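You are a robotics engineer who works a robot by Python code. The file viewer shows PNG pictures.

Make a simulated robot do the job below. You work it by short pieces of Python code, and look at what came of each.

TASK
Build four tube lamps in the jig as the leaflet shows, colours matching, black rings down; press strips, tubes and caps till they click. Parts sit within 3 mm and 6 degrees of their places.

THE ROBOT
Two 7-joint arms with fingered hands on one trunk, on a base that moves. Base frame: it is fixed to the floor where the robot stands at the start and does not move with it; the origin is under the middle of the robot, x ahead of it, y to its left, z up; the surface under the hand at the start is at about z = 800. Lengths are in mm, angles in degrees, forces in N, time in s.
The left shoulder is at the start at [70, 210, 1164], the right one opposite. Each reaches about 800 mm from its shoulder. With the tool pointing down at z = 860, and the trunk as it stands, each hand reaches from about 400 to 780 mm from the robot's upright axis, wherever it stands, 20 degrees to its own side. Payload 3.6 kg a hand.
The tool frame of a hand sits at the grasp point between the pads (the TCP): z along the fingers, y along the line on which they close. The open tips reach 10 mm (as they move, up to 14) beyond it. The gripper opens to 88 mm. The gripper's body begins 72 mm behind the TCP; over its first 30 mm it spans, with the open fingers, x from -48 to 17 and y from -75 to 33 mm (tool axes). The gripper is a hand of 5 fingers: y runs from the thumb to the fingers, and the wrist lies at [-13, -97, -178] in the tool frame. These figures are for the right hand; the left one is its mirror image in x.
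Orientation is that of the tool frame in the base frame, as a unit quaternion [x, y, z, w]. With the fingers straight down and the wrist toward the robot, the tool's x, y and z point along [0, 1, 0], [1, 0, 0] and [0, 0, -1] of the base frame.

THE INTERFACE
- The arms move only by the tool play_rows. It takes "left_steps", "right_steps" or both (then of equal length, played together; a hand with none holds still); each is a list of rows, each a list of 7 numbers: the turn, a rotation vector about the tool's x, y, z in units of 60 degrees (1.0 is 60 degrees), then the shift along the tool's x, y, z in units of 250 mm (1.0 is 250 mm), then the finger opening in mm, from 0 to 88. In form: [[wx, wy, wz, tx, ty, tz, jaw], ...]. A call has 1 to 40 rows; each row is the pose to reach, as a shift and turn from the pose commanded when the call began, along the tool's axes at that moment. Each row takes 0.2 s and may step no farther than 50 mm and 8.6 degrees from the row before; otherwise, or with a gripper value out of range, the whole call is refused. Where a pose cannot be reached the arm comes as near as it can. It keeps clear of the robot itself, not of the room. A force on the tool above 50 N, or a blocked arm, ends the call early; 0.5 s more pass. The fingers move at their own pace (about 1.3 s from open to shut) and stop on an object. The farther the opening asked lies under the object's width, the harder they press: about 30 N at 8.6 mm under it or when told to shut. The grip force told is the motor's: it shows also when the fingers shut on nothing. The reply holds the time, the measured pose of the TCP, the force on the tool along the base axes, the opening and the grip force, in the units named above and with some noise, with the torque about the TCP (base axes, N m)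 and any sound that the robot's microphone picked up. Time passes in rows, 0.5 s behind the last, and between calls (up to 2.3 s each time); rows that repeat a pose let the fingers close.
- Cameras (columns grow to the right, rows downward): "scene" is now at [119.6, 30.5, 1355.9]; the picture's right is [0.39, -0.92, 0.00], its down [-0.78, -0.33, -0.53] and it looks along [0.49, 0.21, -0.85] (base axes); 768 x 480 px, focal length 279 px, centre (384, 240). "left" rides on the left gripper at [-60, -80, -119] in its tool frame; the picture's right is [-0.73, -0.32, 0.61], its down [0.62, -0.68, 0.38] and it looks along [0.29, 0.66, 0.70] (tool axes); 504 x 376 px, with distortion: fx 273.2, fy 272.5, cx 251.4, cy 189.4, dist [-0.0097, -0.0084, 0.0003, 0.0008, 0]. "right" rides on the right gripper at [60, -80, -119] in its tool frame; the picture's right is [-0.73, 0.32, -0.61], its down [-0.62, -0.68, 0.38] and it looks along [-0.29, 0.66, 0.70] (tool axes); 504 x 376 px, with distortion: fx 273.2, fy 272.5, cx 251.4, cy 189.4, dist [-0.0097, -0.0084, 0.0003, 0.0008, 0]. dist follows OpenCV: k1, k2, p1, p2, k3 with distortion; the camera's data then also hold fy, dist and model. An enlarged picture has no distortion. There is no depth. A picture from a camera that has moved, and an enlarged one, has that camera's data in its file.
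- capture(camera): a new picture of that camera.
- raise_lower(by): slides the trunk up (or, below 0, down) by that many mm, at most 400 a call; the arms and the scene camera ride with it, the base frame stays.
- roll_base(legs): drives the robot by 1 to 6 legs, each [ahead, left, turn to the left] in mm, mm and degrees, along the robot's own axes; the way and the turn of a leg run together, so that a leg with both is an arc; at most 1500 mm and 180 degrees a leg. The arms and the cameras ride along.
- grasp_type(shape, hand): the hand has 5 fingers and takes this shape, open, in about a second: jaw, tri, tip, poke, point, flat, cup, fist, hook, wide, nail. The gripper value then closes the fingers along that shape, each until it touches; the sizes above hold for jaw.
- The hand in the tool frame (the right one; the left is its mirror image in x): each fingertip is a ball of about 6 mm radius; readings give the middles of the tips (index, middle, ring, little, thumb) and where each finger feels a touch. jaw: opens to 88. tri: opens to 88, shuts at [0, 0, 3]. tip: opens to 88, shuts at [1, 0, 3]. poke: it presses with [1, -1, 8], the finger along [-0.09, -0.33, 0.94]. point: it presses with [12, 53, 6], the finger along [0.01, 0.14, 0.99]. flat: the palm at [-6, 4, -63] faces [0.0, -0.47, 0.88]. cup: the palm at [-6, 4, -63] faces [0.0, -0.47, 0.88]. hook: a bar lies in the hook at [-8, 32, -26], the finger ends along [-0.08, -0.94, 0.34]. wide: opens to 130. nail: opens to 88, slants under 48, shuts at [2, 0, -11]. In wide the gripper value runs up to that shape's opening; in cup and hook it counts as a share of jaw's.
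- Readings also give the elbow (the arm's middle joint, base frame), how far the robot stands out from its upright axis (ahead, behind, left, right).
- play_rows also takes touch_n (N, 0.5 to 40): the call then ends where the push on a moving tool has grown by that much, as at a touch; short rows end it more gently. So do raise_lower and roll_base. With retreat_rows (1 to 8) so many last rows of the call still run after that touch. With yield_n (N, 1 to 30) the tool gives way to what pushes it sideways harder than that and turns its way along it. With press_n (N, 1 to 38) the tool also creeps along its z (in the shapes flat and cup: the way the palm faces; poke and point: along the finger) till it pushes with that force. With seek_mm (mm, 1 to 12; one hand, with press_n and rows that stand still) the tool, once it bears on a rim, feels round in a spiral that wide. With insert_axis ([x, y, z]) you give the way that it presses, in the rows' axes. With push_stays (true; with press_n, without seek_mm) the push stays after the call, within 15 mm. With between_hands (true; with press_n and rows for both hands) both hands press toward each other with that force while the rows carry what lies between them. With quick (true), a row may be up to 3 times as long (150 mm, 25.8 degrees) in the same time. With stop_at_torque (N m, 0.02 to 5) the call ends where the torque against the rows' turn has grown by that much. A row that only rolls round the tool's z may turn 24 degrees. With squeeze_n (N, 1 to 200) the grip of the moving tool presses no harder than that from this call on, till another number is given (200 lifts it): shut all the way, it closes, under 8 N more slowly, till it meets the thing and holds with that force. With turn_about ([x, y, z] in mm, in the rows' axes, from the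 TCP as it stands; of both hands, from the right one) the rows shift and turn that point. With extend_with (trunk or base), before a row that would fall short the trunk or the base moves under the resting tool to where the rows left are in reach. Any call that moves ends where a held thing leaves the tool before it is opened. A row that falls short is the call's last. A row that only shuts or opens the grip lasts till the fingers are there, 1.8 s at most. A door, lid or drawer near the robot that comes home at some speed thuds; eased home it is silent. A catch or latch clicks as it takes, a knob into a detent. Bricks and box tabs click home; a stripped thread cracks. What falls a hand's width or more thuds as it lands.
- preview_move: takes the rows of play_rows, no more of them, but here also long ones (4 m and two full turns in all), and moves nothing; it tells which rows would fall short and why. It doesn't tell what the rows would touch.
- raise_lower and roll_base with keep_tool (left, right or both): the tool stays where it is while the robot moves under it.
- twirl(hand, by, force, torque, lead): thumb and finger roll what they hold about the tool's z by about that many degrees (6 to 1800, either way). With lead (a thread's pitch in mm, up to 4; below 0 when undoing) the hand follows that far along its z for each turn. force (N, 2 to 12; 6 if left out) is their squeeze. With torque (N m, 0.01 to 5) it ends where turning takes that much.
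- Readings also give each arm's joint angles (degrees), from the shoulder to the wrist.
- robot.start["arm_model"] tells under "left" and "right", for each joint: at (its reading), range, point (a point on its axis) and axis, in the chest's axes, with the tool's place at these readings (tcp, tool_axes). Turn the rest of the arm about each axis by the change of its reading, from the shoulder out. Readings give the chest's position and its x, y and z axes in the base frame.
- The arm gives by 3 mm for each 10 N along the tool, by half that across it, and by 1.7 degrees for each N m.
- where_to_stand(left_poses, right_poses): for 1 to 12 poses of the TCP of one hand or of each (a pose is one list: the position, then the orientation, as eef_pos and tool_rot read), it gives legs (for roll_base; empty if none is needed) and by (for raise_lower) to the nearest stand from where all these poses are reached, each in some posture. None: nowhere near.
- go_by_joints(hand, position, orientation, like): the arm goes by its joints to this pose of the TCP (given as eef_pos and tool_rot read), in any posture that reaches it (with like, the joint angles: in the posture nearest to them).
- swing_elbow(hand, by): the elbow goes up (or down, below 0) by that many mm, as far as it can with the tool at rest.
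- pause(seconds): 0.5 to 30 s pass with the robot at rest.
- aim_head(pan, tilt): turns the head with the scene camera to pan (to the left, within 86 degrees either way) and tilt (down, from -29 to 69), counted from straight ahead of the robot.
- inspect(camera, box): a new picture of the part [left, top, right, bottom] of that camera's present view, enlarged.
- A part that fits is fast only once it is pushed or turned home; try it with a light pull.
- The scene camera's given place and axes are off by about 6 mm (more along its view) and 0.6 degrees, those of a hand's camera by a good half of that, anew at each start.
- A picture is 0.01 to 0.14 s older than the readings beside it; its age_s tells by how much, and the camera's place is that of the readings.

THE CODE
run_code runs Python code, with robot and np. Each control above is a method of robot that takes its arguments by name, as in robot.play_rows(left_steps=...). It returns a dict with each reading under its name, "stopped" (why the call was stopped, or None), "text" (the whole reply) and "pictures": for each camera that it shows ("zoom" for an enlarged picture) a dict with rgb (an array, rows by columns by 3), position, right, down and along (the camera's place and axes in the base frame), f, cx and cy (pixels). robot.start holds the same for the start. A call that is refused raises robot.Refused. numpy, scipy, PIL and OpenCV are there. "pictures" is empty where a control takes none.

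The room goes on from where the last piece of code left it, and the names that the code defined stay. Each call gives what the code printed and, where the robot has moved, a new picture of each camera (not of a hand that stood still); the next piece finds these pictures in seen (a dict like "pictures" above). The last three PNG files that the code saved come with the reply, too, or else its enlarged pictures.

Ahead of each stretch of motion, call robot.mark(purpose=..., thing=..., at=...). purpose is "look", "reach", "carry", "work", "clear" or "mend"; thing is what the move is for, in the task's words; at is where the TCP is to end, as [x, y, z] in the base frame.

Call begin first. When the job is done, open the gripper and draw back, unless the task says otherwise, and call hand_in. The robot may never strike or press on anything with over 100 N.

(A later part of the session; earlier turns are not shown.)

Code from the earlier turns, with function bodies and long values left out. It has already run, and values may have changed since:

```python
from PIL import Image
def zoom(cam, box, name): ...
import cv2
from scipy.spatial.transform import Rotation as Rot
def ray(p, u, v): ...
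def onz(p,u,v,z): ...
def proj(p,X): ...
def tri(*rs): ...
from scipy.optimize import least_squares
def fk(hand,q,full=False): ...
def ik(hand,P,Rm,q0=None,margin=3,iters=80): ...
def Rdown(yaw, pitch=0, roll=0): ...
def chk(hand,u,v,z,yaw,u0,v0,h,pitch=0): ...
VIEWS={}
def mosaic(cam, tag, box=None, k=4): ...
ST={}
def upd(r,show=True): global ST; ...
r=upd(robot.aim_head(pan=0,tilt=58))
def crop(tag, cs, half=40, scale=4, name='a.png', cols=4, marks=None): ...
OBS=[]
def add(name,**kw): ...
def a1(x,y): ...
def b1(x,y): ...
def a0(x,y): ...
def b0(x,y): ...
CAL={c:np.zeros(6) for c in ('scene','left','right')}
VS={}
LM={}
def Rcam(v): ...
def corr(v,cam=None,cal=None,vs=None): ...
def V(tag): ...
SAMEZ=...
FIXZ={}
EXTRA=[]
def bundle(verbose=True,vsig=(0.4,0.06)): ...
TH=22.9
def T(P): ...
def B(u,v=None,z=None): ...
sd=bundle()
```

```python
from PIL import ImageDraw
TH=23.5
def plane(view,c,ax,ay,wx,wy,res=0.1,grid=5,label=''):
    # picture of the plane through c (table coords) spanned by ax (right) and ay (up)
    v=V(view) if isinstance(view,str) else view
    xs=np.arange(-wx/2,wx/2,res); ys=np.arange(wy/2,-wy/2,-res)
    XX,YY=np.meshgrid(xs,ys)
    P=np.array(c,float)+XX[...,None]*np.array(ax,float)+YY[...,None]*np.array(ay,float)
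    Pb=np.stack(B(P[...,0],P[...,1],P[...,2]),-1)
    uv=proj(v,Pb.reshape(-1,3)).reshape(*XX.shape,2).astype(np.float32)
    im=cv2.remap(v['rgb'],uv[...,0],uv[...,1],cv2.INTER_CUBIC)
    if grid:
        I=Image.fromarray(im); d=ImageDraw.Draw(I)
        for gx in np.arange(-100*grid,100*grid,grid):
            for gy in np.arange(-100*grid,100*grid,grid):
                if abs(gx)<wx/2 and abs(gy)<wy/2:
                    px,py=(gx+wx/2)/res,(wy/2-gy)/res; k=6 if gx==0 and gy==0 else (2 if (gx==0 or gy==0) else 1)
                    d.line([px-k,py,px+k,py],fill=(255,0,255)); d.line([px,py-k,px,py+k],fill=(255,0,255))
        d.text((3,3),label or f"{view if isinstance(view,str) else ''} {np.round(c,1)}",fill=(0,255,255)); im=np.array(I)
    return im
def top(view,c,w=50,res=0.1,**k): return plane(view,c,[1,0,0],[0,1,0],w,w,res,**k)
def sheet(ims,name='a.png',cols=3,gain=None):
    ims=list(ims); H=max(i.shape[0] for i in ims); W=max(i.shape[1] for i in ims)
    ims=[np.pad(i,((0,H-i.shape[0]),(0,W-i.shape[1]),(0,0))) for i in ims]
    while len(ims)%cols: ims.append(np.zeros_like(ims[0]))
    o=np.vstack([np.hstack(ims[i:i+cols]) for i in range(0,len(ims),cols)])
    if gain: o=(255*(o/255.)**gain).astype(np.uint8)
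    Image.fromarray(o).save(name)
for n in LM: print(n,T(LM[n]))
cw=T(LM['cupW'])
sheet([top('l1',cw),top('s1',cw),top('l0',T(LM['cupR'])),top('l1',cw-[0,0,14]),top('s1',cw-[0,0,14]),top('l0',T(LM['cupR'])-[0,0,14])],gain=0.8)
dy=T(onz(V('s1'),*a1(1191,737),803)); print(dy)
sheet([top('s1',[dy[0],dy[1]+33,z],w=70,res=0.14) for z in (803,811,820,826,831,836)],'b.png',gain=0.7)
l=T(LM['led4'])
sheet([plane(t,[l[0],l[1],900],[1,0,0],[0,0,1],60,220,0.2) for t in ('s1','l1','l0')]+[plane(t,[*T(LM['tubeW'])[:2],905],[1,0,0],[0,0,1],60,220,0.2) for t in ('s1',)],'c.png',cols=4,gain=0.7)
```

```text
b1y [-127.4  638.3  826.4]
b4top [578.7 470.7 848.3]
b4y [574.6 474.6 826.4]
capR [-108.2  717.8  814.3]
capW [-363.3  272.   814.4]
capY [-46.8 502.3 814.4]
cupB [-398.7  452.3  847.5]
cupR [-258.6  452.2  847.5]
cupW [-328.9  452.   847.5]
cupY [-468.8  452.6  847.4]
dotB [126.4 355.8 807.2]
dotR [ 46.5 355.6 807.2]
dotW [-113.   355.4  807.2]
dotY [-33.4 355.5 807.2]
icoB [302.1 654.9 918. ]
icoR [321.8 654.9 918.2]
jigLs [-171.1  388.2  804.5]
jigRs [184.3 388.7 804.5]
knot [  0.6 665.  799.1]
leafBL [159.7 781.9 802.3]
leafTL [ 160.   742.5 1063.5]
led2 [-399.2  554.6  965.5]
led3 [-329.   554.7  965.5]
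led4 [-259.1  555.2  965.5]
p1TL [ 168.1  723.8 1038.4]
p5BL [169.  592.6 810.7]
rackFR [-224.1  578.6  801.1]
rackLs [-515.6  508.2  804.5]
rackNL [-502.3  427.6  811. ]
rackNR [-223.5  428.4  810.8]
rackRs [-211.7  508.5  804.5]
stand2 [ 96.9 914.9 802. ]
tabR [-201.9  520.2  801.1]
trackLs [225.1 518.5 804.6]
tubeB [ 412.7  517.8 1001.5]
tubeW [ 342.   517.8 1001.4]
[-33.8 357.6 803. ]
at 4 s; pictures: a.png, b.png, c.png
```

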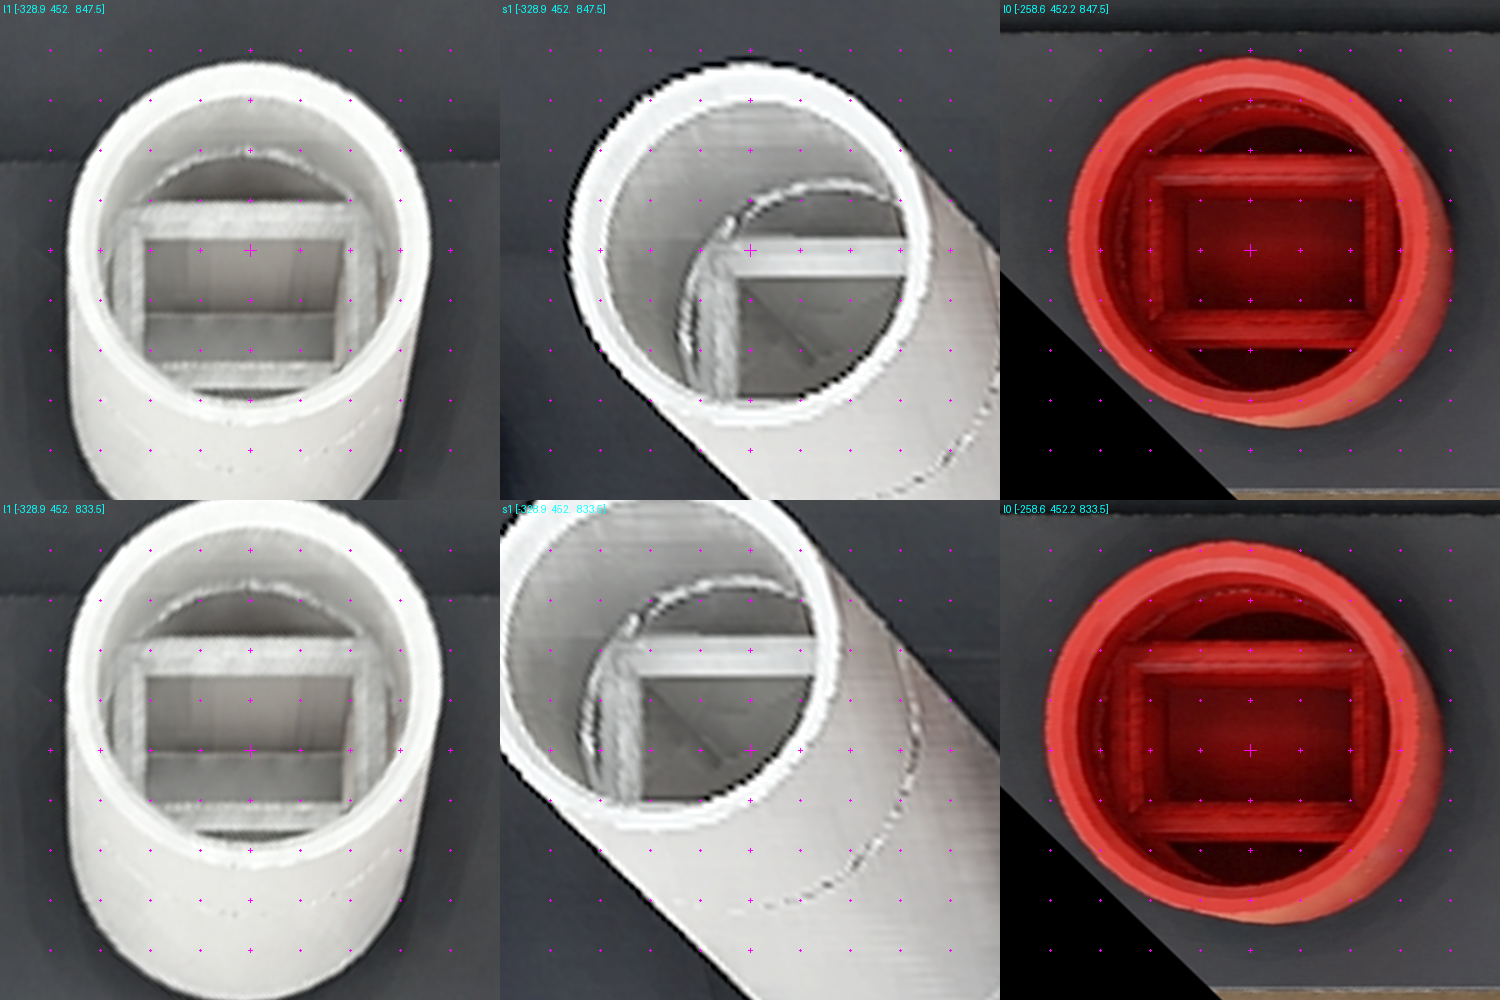

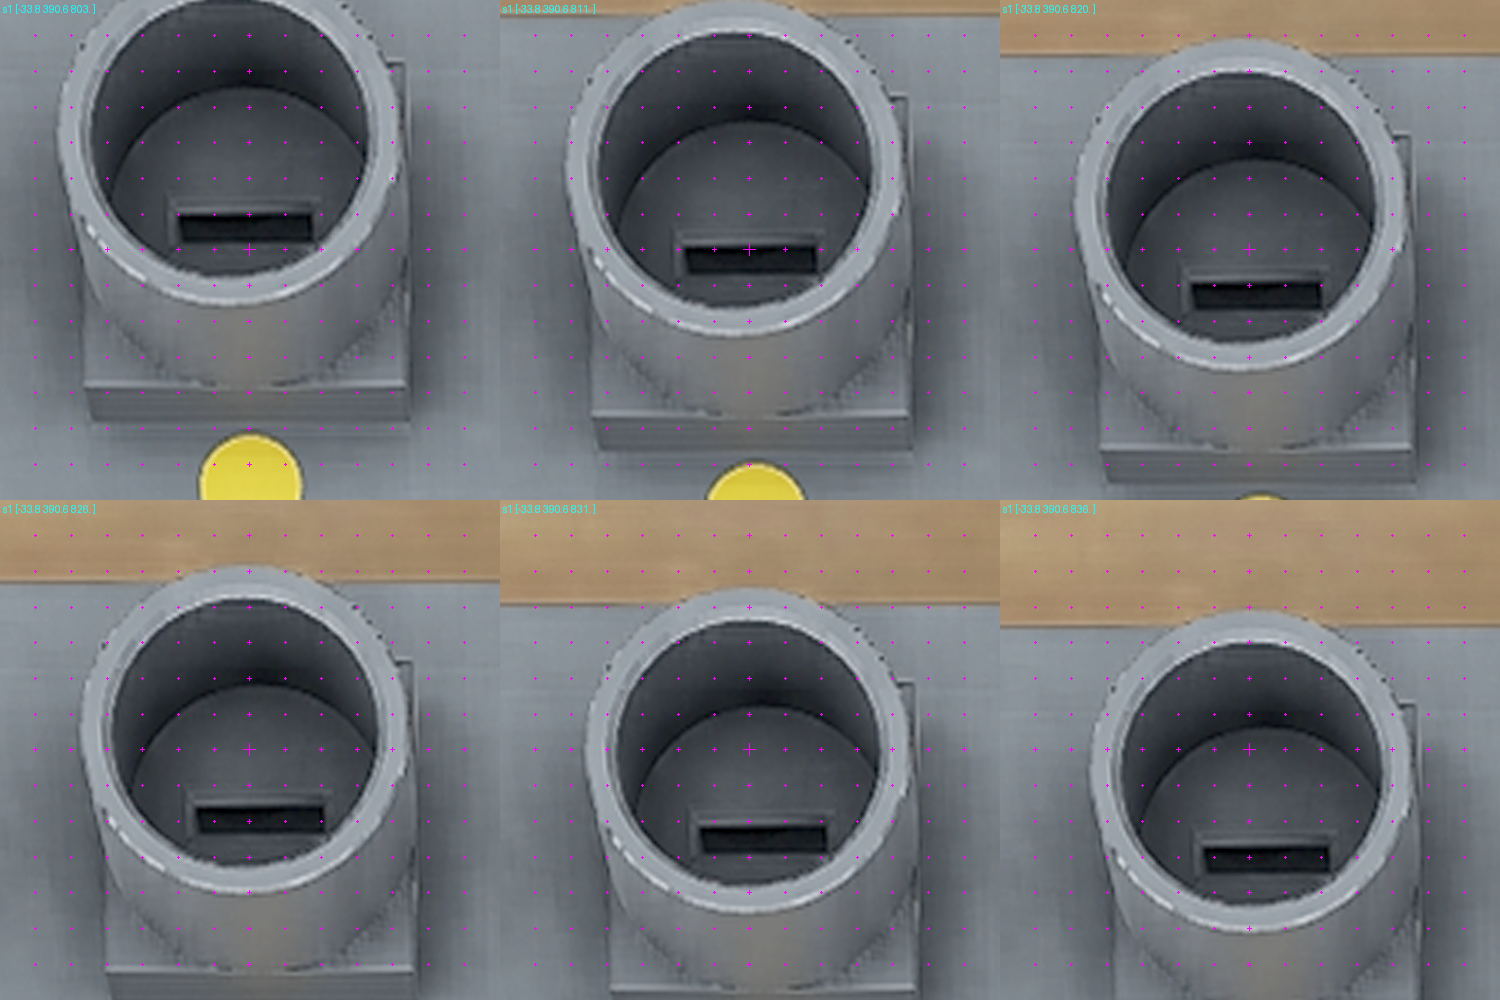

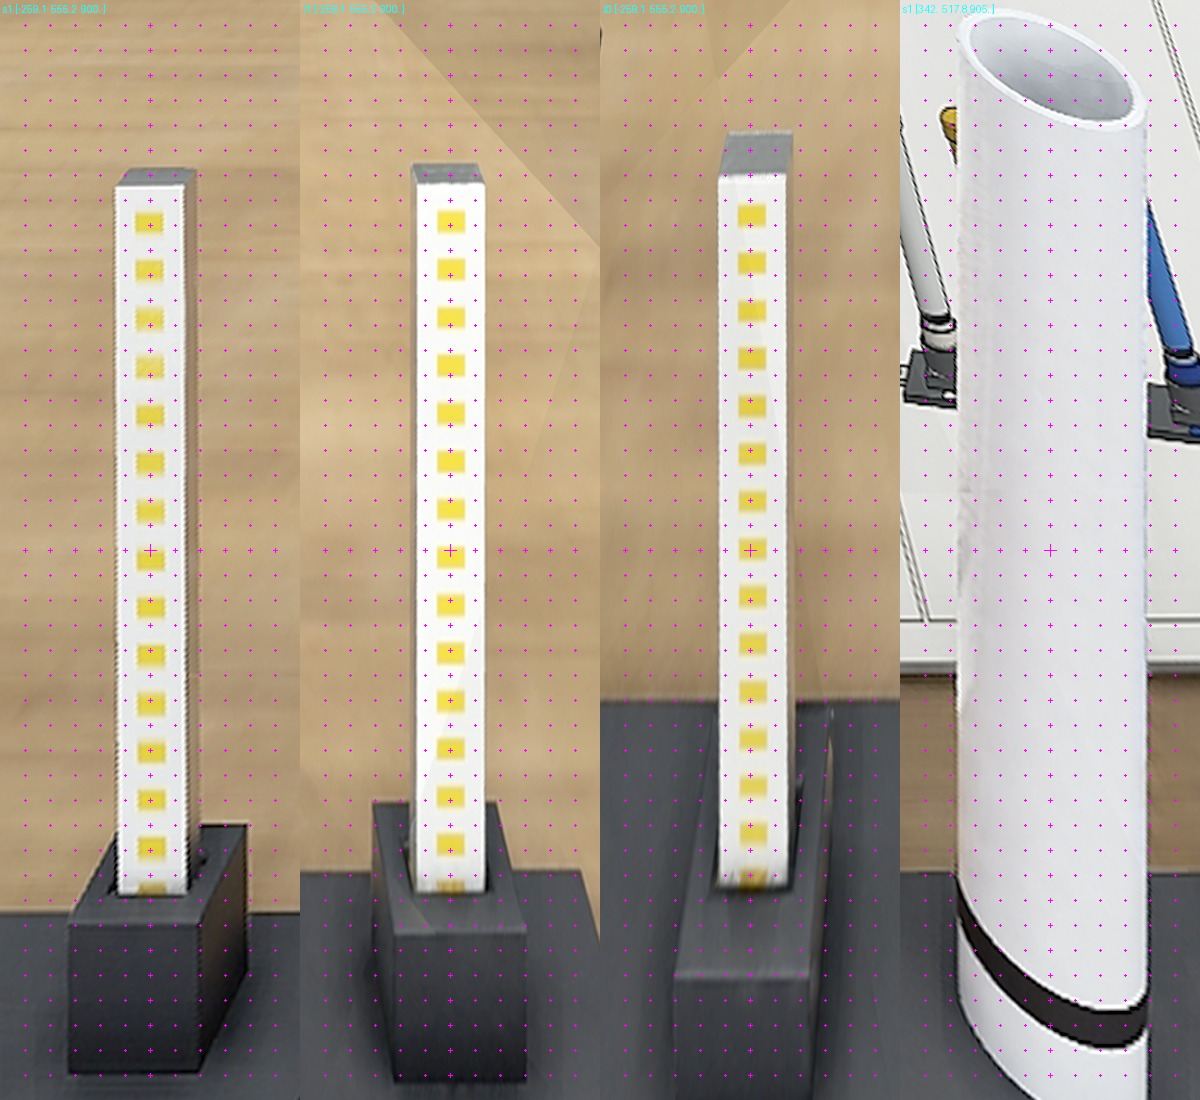

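```python
from scipy.spatial.transform import Slerp
def RT(yaw=0,pitch=0,roll=0): return Rdown(TH+yaw,pitch,roll)
def pose(h): return np.array(ST[h+'_eef_pos'],float), Rot.from_quat(ST[h+'_tool_rot']).as_matrix()
def ypr(R):
    M=Rot.from_euler('z',-TH,degrees=True).as_matrix()@R@Rdown(0).T
    a=Rot.from_matrix(M).as_euler('ZYX',degrees=True); return np.array([a[0],-a[1],a[2]])
JAW={'left':88.,'right':88.}
def dense(h,wps,rad=40,start=None):
    P0,R0=start if start is not None else pose(h)
    Ps=[P0]+[B(w[0]) for w in wps]; Rs=[R0]; Js=[JAW[h]]
    for w in wps:
        Rs.append(w[1] if len(w)>1 and w[1] is not None else Rs[-1]); Js.append(w[2] if len(w)>2 and w[2] is not None else Js[-1])
    Ps=np.array(Ps); n=len(Ps)-1; L=np.linalg.norm(np.diff(Ps,axis=0),axis=1)+1e-6
    ts=np.linspace(0,n,200*n+1); P=np.stack([np.interp(ts,np.arange(n+1),Ps[:,k]) for k in range(3)],1)
    for i in range(1,n):
        r=rad[i-1] if np.ndim(rad) else rad
        r=min(r,0.5*L[i-1],0.5*L[i])
        if r<0.5: continue
        ta,tb=i-r/L[i-1],i+r/L[i]; A=Ps[i]+(Ps[i-1]-Ps[i])*r/L[i-1]; C=Ps[i]+(Ps[i+1]-Ps[i])*r/L[i]
        m=(ts>ta)&(ts<tb); s=np.where(ts[m]<i,0.5*(ts[m]-ta)/(i-ta),0.5+0.5*(ts[m]-i)/(tb-i))[:,None]
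        P[m]=(1-s)**2*A+2*s*(1-s)*Ps[i]+s**2*C
    R=Slerp(np.arange(n+1),Rot.from_matrix(np.array(Rs)))(ts); J=np.interp(ts,np.arange(n+1),Js)
    return P0,R0,P,R,J,ts
def plan(h,wps,v=40,w=7,rad=40,n=None,acc=0.3,start=None):
    P0,R0,P,R,J,ts=dense(h,wps,rad,start)
    vv=np.array(v,float)[np.minimum(ts[:-1].astype(int),len(wps)-1)] if np.ndim(v) else np.full(len(ts)-1,float(v))
    dp=np.linalg.norm(np.diff(P,axis=0),axis=1); dr=np.degrees((R[:-1].inv()*R[1:]).magnitude()); dj=np.abs(np.diff(J))
    vm=float(np.max(vv)); ds=np.maximum.reduce([dp/vm,dr/w,dj/14])+1e-9
    lim=np.minimum(1,np.where(dp>1e-9,vv/vm*ds/(dp/vm+1e-12),1))
    sp=np.r_[0.05,np.minimum(lim[:-1],lim[1:]),0.05]
    for i in range(len(ds)): sp[i+1]=min(sp[i+1],np.sqrt(sp[i]**2+2*acc*ds[i]))
    for i in range(len(ds)-1,-1,-1): sp[i]=min(sp[i],np.sqrt(sp[i+1]**2+2*acc*ds[i]))
    t=np.r_[0,np.cumsum(ds/(0.5*(sp[1:]+sp[:-1])))]
    N=max(n or 1,int(np.ceil(t[-1]))); idx=np.interp(np.linspace(0,t[-1],N+1)[1:],t,np.arange(len(t)))
    sl=Slerp(np.arange(len(t)),R)(idx).as_matrix(); rows=[]
    for k,i in enumerate(idx):
        p=np.array([np.interp(i,np.arange(len(t)),P[:,c]) for c in range(3)])
        rows.append([*(np.degrees(Rot.from_matrix(R0.T@sl[k]).as_rotvec())/60),*(R0.T@(p-P0)/250),float(np.interp(i,np.arange(len(t)),J))])
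    return [[float(a) for a in r] for r in rows]
def brief(r,hs=('left','right')):
    for h in hs:
        P,R=pose(h); F=T(np.array(ST[h+'_wrist_force'],float))
        print(f"{h}: uvz {T(P)} ypr {np.round(ypr(R),2).tolist()} F {F} M {np.round(T(np.array(ST[h+'_wrist_torque'],float)),2).tolist()} open {ST[h+'_opening']} grip {ST[h+'_grip_force']} q {np.round(ST[h+'_joint angles']).tolist()} elbow {T(ST[h+'_elbow'])}")
    known=set(robot.start.keys())
    ex={k:v for k,v in r.items() if k not in known}
    lines=[l for l in r['text'].split('\n') if l.split(':')[0] not in known and l.split(':')[0] not in ex]
    print('t',ST['time'],'stopped',r['stopped'],'chest',T(ST['chest position']),ex if ex else '',lines if lines else '')
def play(left=None,right=None,**kw):
    a={}
    if left is not None: a['left_steps']=left
    if right is not None: a['right_steps']=right
    r=upd(robot.play_rows(**a,**kw),False)
    if left is not None: JAW['left']=left[-1][6]
    if right is not None: JAW['right']=right[-1][6]
    brief(r,[h for h in ('left','right') if h+'_steps' in a]); return r
def mv(h,wps,v=40,w=7,rad=40,**kw): return play(**{h:plan(h,wps,v,w,rad)},**kw)
def plan2(wl,wr,vl=40,vr=40,rl=40,rr=40):
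    n=max(len(plan('left',wl,vl,rad=rl)),len(plan('right',wr,vr,rad=rr)))
    return plan('left',wl,vl,rad=rl,n=n),plan('right',wr,vr,rad=rr,n=n)
def mark(p,thing,at): robot.mark(purpose=p,thing=thing,at=[round(float(a),1) for a in B(at)])
brief(r)
# boards
for n,pts in dict(b1=[a1(1000,193),a1(1036,185),a1(1041,199),a1(1003,207)],b2=[b1(828,1062),b1(876,1088),b1(865,1103),b1(815,1076)],b3=[b1(1246,1111),b1(1297,1141),b1(1287,1156),b1(1234,1126)],b4=[b1(1139,852),b1(1164,866),b1(1154,886),b1(1129,873)]).items():
    Q=np.array([T(onz(V('s1'),*p,848)) for p in pts]); print(n,Q.mean(0),[(round(float(np.linalg.norm(Q[(i+1)%4]-Q[i])),1),round(float(np.degrees(np.arctan2(*(Q[(i+1)%4]-Q[i])[1::-1]))),1)) for i in range(4)])
print('capB',T(onz(V('s1'),*a1(830,920),814.4)))
for yaw in (0,-20):
    for z in (0,-100):
        rows=plan('left',[([-329,452,900+z],RT(yaw)),([-329,452,845+z],),([-329,452,900+z],),([-113,389,900+z],),([-113,389,845+z],)],v=50,w=8)
        print(yaw,z,len(rows),robot.preview_move(left_steps=rows)['text'])
        rows=plan('left',[([-469,452,845+z],RT(yaw)),([126,389,845+z],)],v=50,w=8)
        print(yaw,z,len(rows),robot.preview_move(left_steps=rows)['text'])
```

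```text
left: uvz [-405.3  348.7 1127.5] ypr [-0.5, -0.03, -0.16] F [ 0.2 -0.5 -0.2] M [-0.01, 0.03, 0.03] open 87.7 grip 0.0 q [43.0, 120.0, -30.0, 122.0, 106.0, -57.0, 18.0] elbow [-471.1  -33.7 1278.9]
right: uvz [ -57.6  513.  1107.4] ypr [-0.5, -0.1, -0.06] F [ 0.4 -0.6  0.5] M [-0.04, -0.01, 0.01] open 87.5 grip 0.1 q [113.0, 6.0, -96.0, 85.0, 77.0, -81.0, 80.0] elbow [ 235.5  319.2 1281.8]
t 3.6 stopped None chest [  12.7  -32.7 1164. ]  
b1 [-130.9  643.1  848. ] [(18.8, 18.9), (10.9, -70.7), (19.7, -162.2), (10.6, 104.8)]
b2 [402.1 360.9 848. ] [(19.8, -38.0), (9.9, -135.6), (20.5, 142.4), (10.2, 40.6)]
b3 [564.9 337.7 848. ] [(19.4, -44.3), (10.1, -138.8), (19.8, 137.7), (10.8, 39.0)]
b4 [579.4 471.  848. ] [(11.1, -45.9), (15.1, -131.5), (10.8, 137.7), (15.8, 49.5)]
capB [-170.9  272.2  814.4]
0 0 16 every row is in reach
left fingertips at the last pose, as now bent (base frame): [[358.0, 273.0, 844.0], [353.0, 286.0, 843.0], [348.0, 299.0, 846.0], [341.0, 310.0, 862.0], [265.0, 238.0, 845.0]]
0 0 21 every row is in reach
left fingertips at the last pose, as now bent (base frame): [[453.0, 54.0, 844.0], [449.0, 67.0, 843.0], [443.0, 80.0, 846.0], [436.0, 91.0, 862.0], [361.0, 19.0, 845.0]]
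0 -100 17 every row is in reach
left fingertips at the last pose, as now bent (base frame): [[358.0, 273.0, 744.0], [353.0, 286.0, 743.0], [348.0, 299.0, 746.0], [341.0, 310.0, 762.0], [265.0, 238.0, 745.0]]
0 -100 23 every row is in reach
left fingertips at the last pose, as now bent (base frame): [[453.0, 54.0, 744.0], [449.0, 67.0, 743.0], [443.0, 80.0, 746.0], [436.0, 91.0, 762.0], [360.0, 19.0, 745.0]]
-20 0 16 every row is in reach
left fingertips at the last pose, as now bent (base frame): [[360.0, 256.0, 844.0], [360.0, 270.0, 843.0], [360.0, 284.0, 846.0], [357.0, 297.0, 862.0], [261.0, 255.0, 845.0]]
-20 0 21 every row is in reach
left fingertips at the last pose, as now bent (base frame): [[456.0, 37.0, 844.0], [456.0, 51.0, 843.0], [455.0, 65.0, 846.0], [452.0, 78.0, 862.0], [357.0, 36.0, 845.0]]
-20 -100 17 every row is in reach
left fingertips at the last pose, as now bent (base frame): [[360.0, 256.0, 744.0], [360.0, 270.0, 743.0], [359.0, 284.0, 746.0], [357.0, 297.0, 762.0], [261.0, 255.0, 745.0]]
-20 -100 23 every row is in reach
left fingertips at the last pose, as now bent (base frame): [[456.0, 37.0, 744.0], [456.0, 51.0, 743.0], [455.0, 65.0, 746.0], [452.0, 78.0, 762.0], [356.0, 36.0, 745.0]]
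at 4 s; pictures: scene
```

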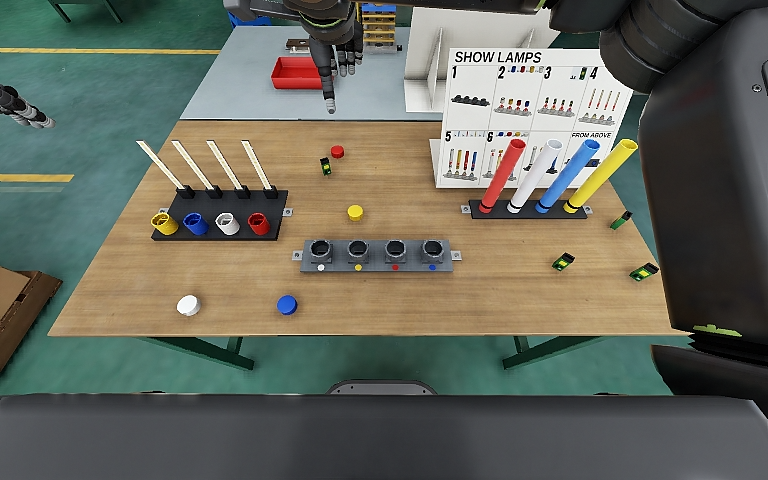

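```python
mark('reach','white end cap',[-329,452,895])
r=upd(robot.raise_lower(by=90,keep_tool='both'),False); brief(r)
r=upd(robot.grasp_type(shape='tri',hand='left'),False); print(ST['left_fingertips'],ST['left_opening'])
wl=[([-335,440,980],RT(-15),62),([-329,452,895],RT(-15),58)]
wr=[([200,400,1090],RT(35)),([335,380,1000],RT(65))]
rl,rr=plan2(wl,wr,rr=80)
print(len(rl),robot.preview_move(left_steps=rl,right_steps=rr)['text'])
```

```text
left: uvz [-405.7  349.2 1127. ] ypr [-0.5, 0.03, -0.25] F [ 0.   0.5 -1.1] M [0.0, 0.0, 0.0] open 87.7 grip 0.0 q [41.0, 119.0, -45.0, 128.0, 93.0, -42.0, 24.0] elbow [-473.1  -29.7 1363.1]
right: uvz [ -57.9  513.5 1107. ] ypr [-0.5, -0.1, -0.06] F [ 1.1 -0.6  0.4] M [0.01, -0.03, -0.04] open 87.5 grip 0.0 q [106.0, 6.0, -103.0, 89.0, 68.0, -75.0, 88.0] elbow [ 236.   331.5 1329.2]
t 5.5 stopped None chest [  14.5  -31.6 1250.7]  
[[-6.7, 48.9, 1.9], [6.7, 50.4, 2.7], [20.8, -5.9, -41.5], [29.9, -7.1, -48.1], [-0.1, -50.0, 0.9]] 86.4
15 every row is in reach
left fingertips at the last pose, as now bent (base frame): [[332.0, 481.0, 894.0], [331.0, 495.0, 893.0], [273.0, 500.0, 939.0], [271.0, 509.0, 945.0], [233.0, 473.0, 896.0]]
right fingertips at the last pose, as now bent (base frame): [[477.0, -109.0, 999.0], [492.0, -108.0, 998.0], [505.0, -108.0, 1001.0], [518.0, -111.0, 1017.0], [480.0, -208.0, 1000.0]]
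at 6 s; pictures: scene
```

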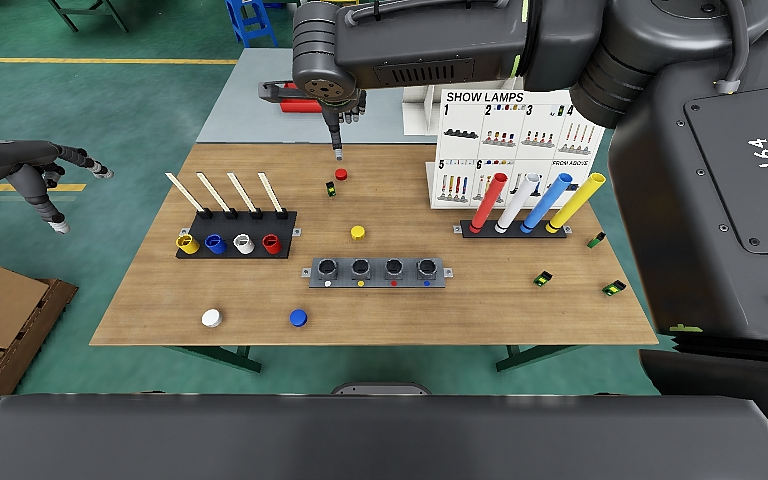

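```python
r=play(rl,rr)
print(ST['left_fingertips'])
```

```text
left: uvz [-328.5  449.   897.4] ypr [-15.06, -0.07, 0.09] F [0.3 0.3 0.3] M [-0.02, -0.0, 0.01] open 57.6 grip 0.1 q [25.0, 73.0, -48.0, 106.0, 54.0, -39.0, 24.0] elbow [-482.6  104.1 1165. ]
right: uvz [334.4 379.3 998.8] ypr [65.01, 0.22, 0.35] F [-0.6  0.3 -0.4] M [-0.01, 0.01, -0.02] open 87.9 grip 0.2 q [107.0, 85.0, -122.0, 112.0, 115.0, -48.0, -53.0] elbow [ 529.3   85.3 1254.8]
t 10.7 stopped None chest [  14.6  -32.  1254.3] {"left joints allow a turn about the tool's z of": [120.0, -50.0], "right joints allow a turn about the tool's z of": [110.0, -80.0]} 
[[-7.7, 35.5, 3.2], [7.0, 34.8, 2.8], [21.5, -6.4, -46.9], [31.1, -6.7, -51.2], [0.3, -36.0, 2.0]]
at 11 s; pictures: scene, right, left
```

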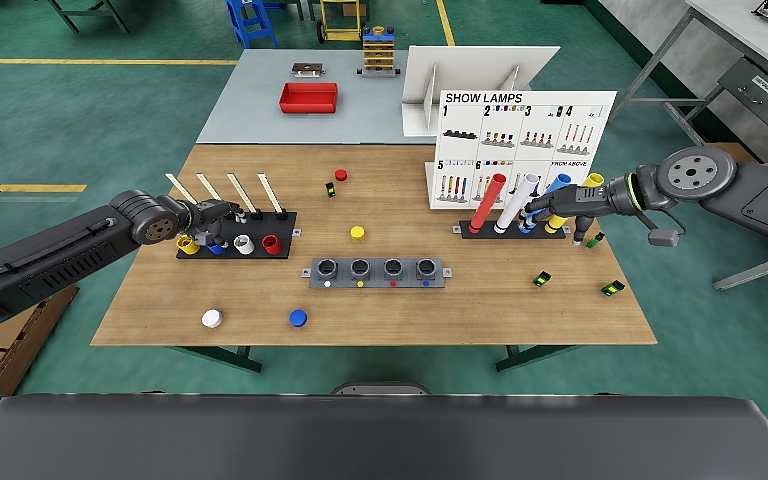

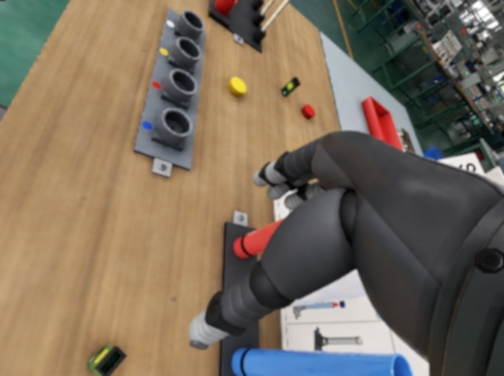

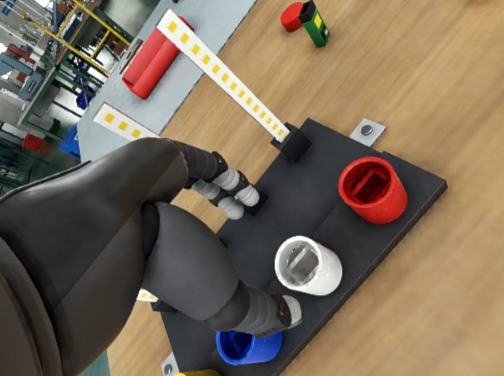

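```python
r=robot.capture(camera='left'); print(r.keys()); print(r['text'])
mosaic('left','l2',[150,0,480,376],k=4)
mosaic('right','r2',[70,0,340,376],k=4)
mosaic('scene','s2',[160,80,640,340],k=5)
def pred(tag,names,name='a.png',half=30,scale=4,cols=6):
    v=V(tag); H,W=v['rgb'].shape[:2]; cs=[]; ms=[]
    for n in names:
        d=(LM[n]-v['position'])@v['along']
        c=proj(v,LM[n])[0]
        if d>0 and 0<c[0]<W and 0<c[1]<H: cs.append(c); ms.append(n)
    crop(tag,cs,half,scale,name,cols,ms); return dict(zip(ms,cs))
Image.fromarray(VIEWS['l2']['rgb']).save('a.png');Image.fromarray(VIEWS['r2']['rgb']).save('b.png')
p=pred('s2',list(LM),'c.png',half=25,scale=4,cols=7)
for t in ('l2','r2'): print(t,{n:np.round(proj(V(t),LM[n])[0]).tolist() for n in LM if (0<proj(V(t),LM[n])[0]).all() and (proj(V(t),LM[n])[0]<1500).all()})
```

```text
dict_keys(['stopped', 'text', 'taken', 'pictures'])
taken
l2 {'b1y': [673.0, 82.0], 'capR': [569.0, 49.0], 'cupB': [342.0, 1339.0], 'cupR': [864.0, 725.0], 'cupW': [592.0, 1047.0], 'led4': [95.0, 106.0], 'rackFR': [632.0, 472.0], 'rackLs': [70.0, 1479.0], 'rackNR': [1185.0, 716.0], 'rackRs': [864.0, 517.0], 'tabR': [857.0, 473.0]}
r2 {'b1y': [877.0, 344.0], 'capR': [957.0, 441.0], 'capY': [671.0, 340.0], 'dotB': [301.0, 497.0], 'dotR': [337.0, 334.0], 'dotW': [393.0, 84.0], 'dotY': [367.0, 198.0], 'icoB': [1202.0, 1073.0], 'icoR': [1215.0, 1133.0], 'jigLs': [470.0, 60.0], 'jigRs': [368.0, 675.0], 'knot': [895.0, 561.0], 'leafBL': [1078.0, 874.0], 'p5BL': [830.0, 790.0], 'rackFR': [764.0, 212.0], 'rackNR': [556.0, 42.0], 'rackRs': [673.0, 153.0], 'stand2': [1190.0, 829.0], 'tabR': [686.0, 180.0], 'trackLs': [684.0, 876.0], 'tubeW': [1245.0, 1111.0]}
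at 11 s; pictures: a.png, b.png, c.png
```

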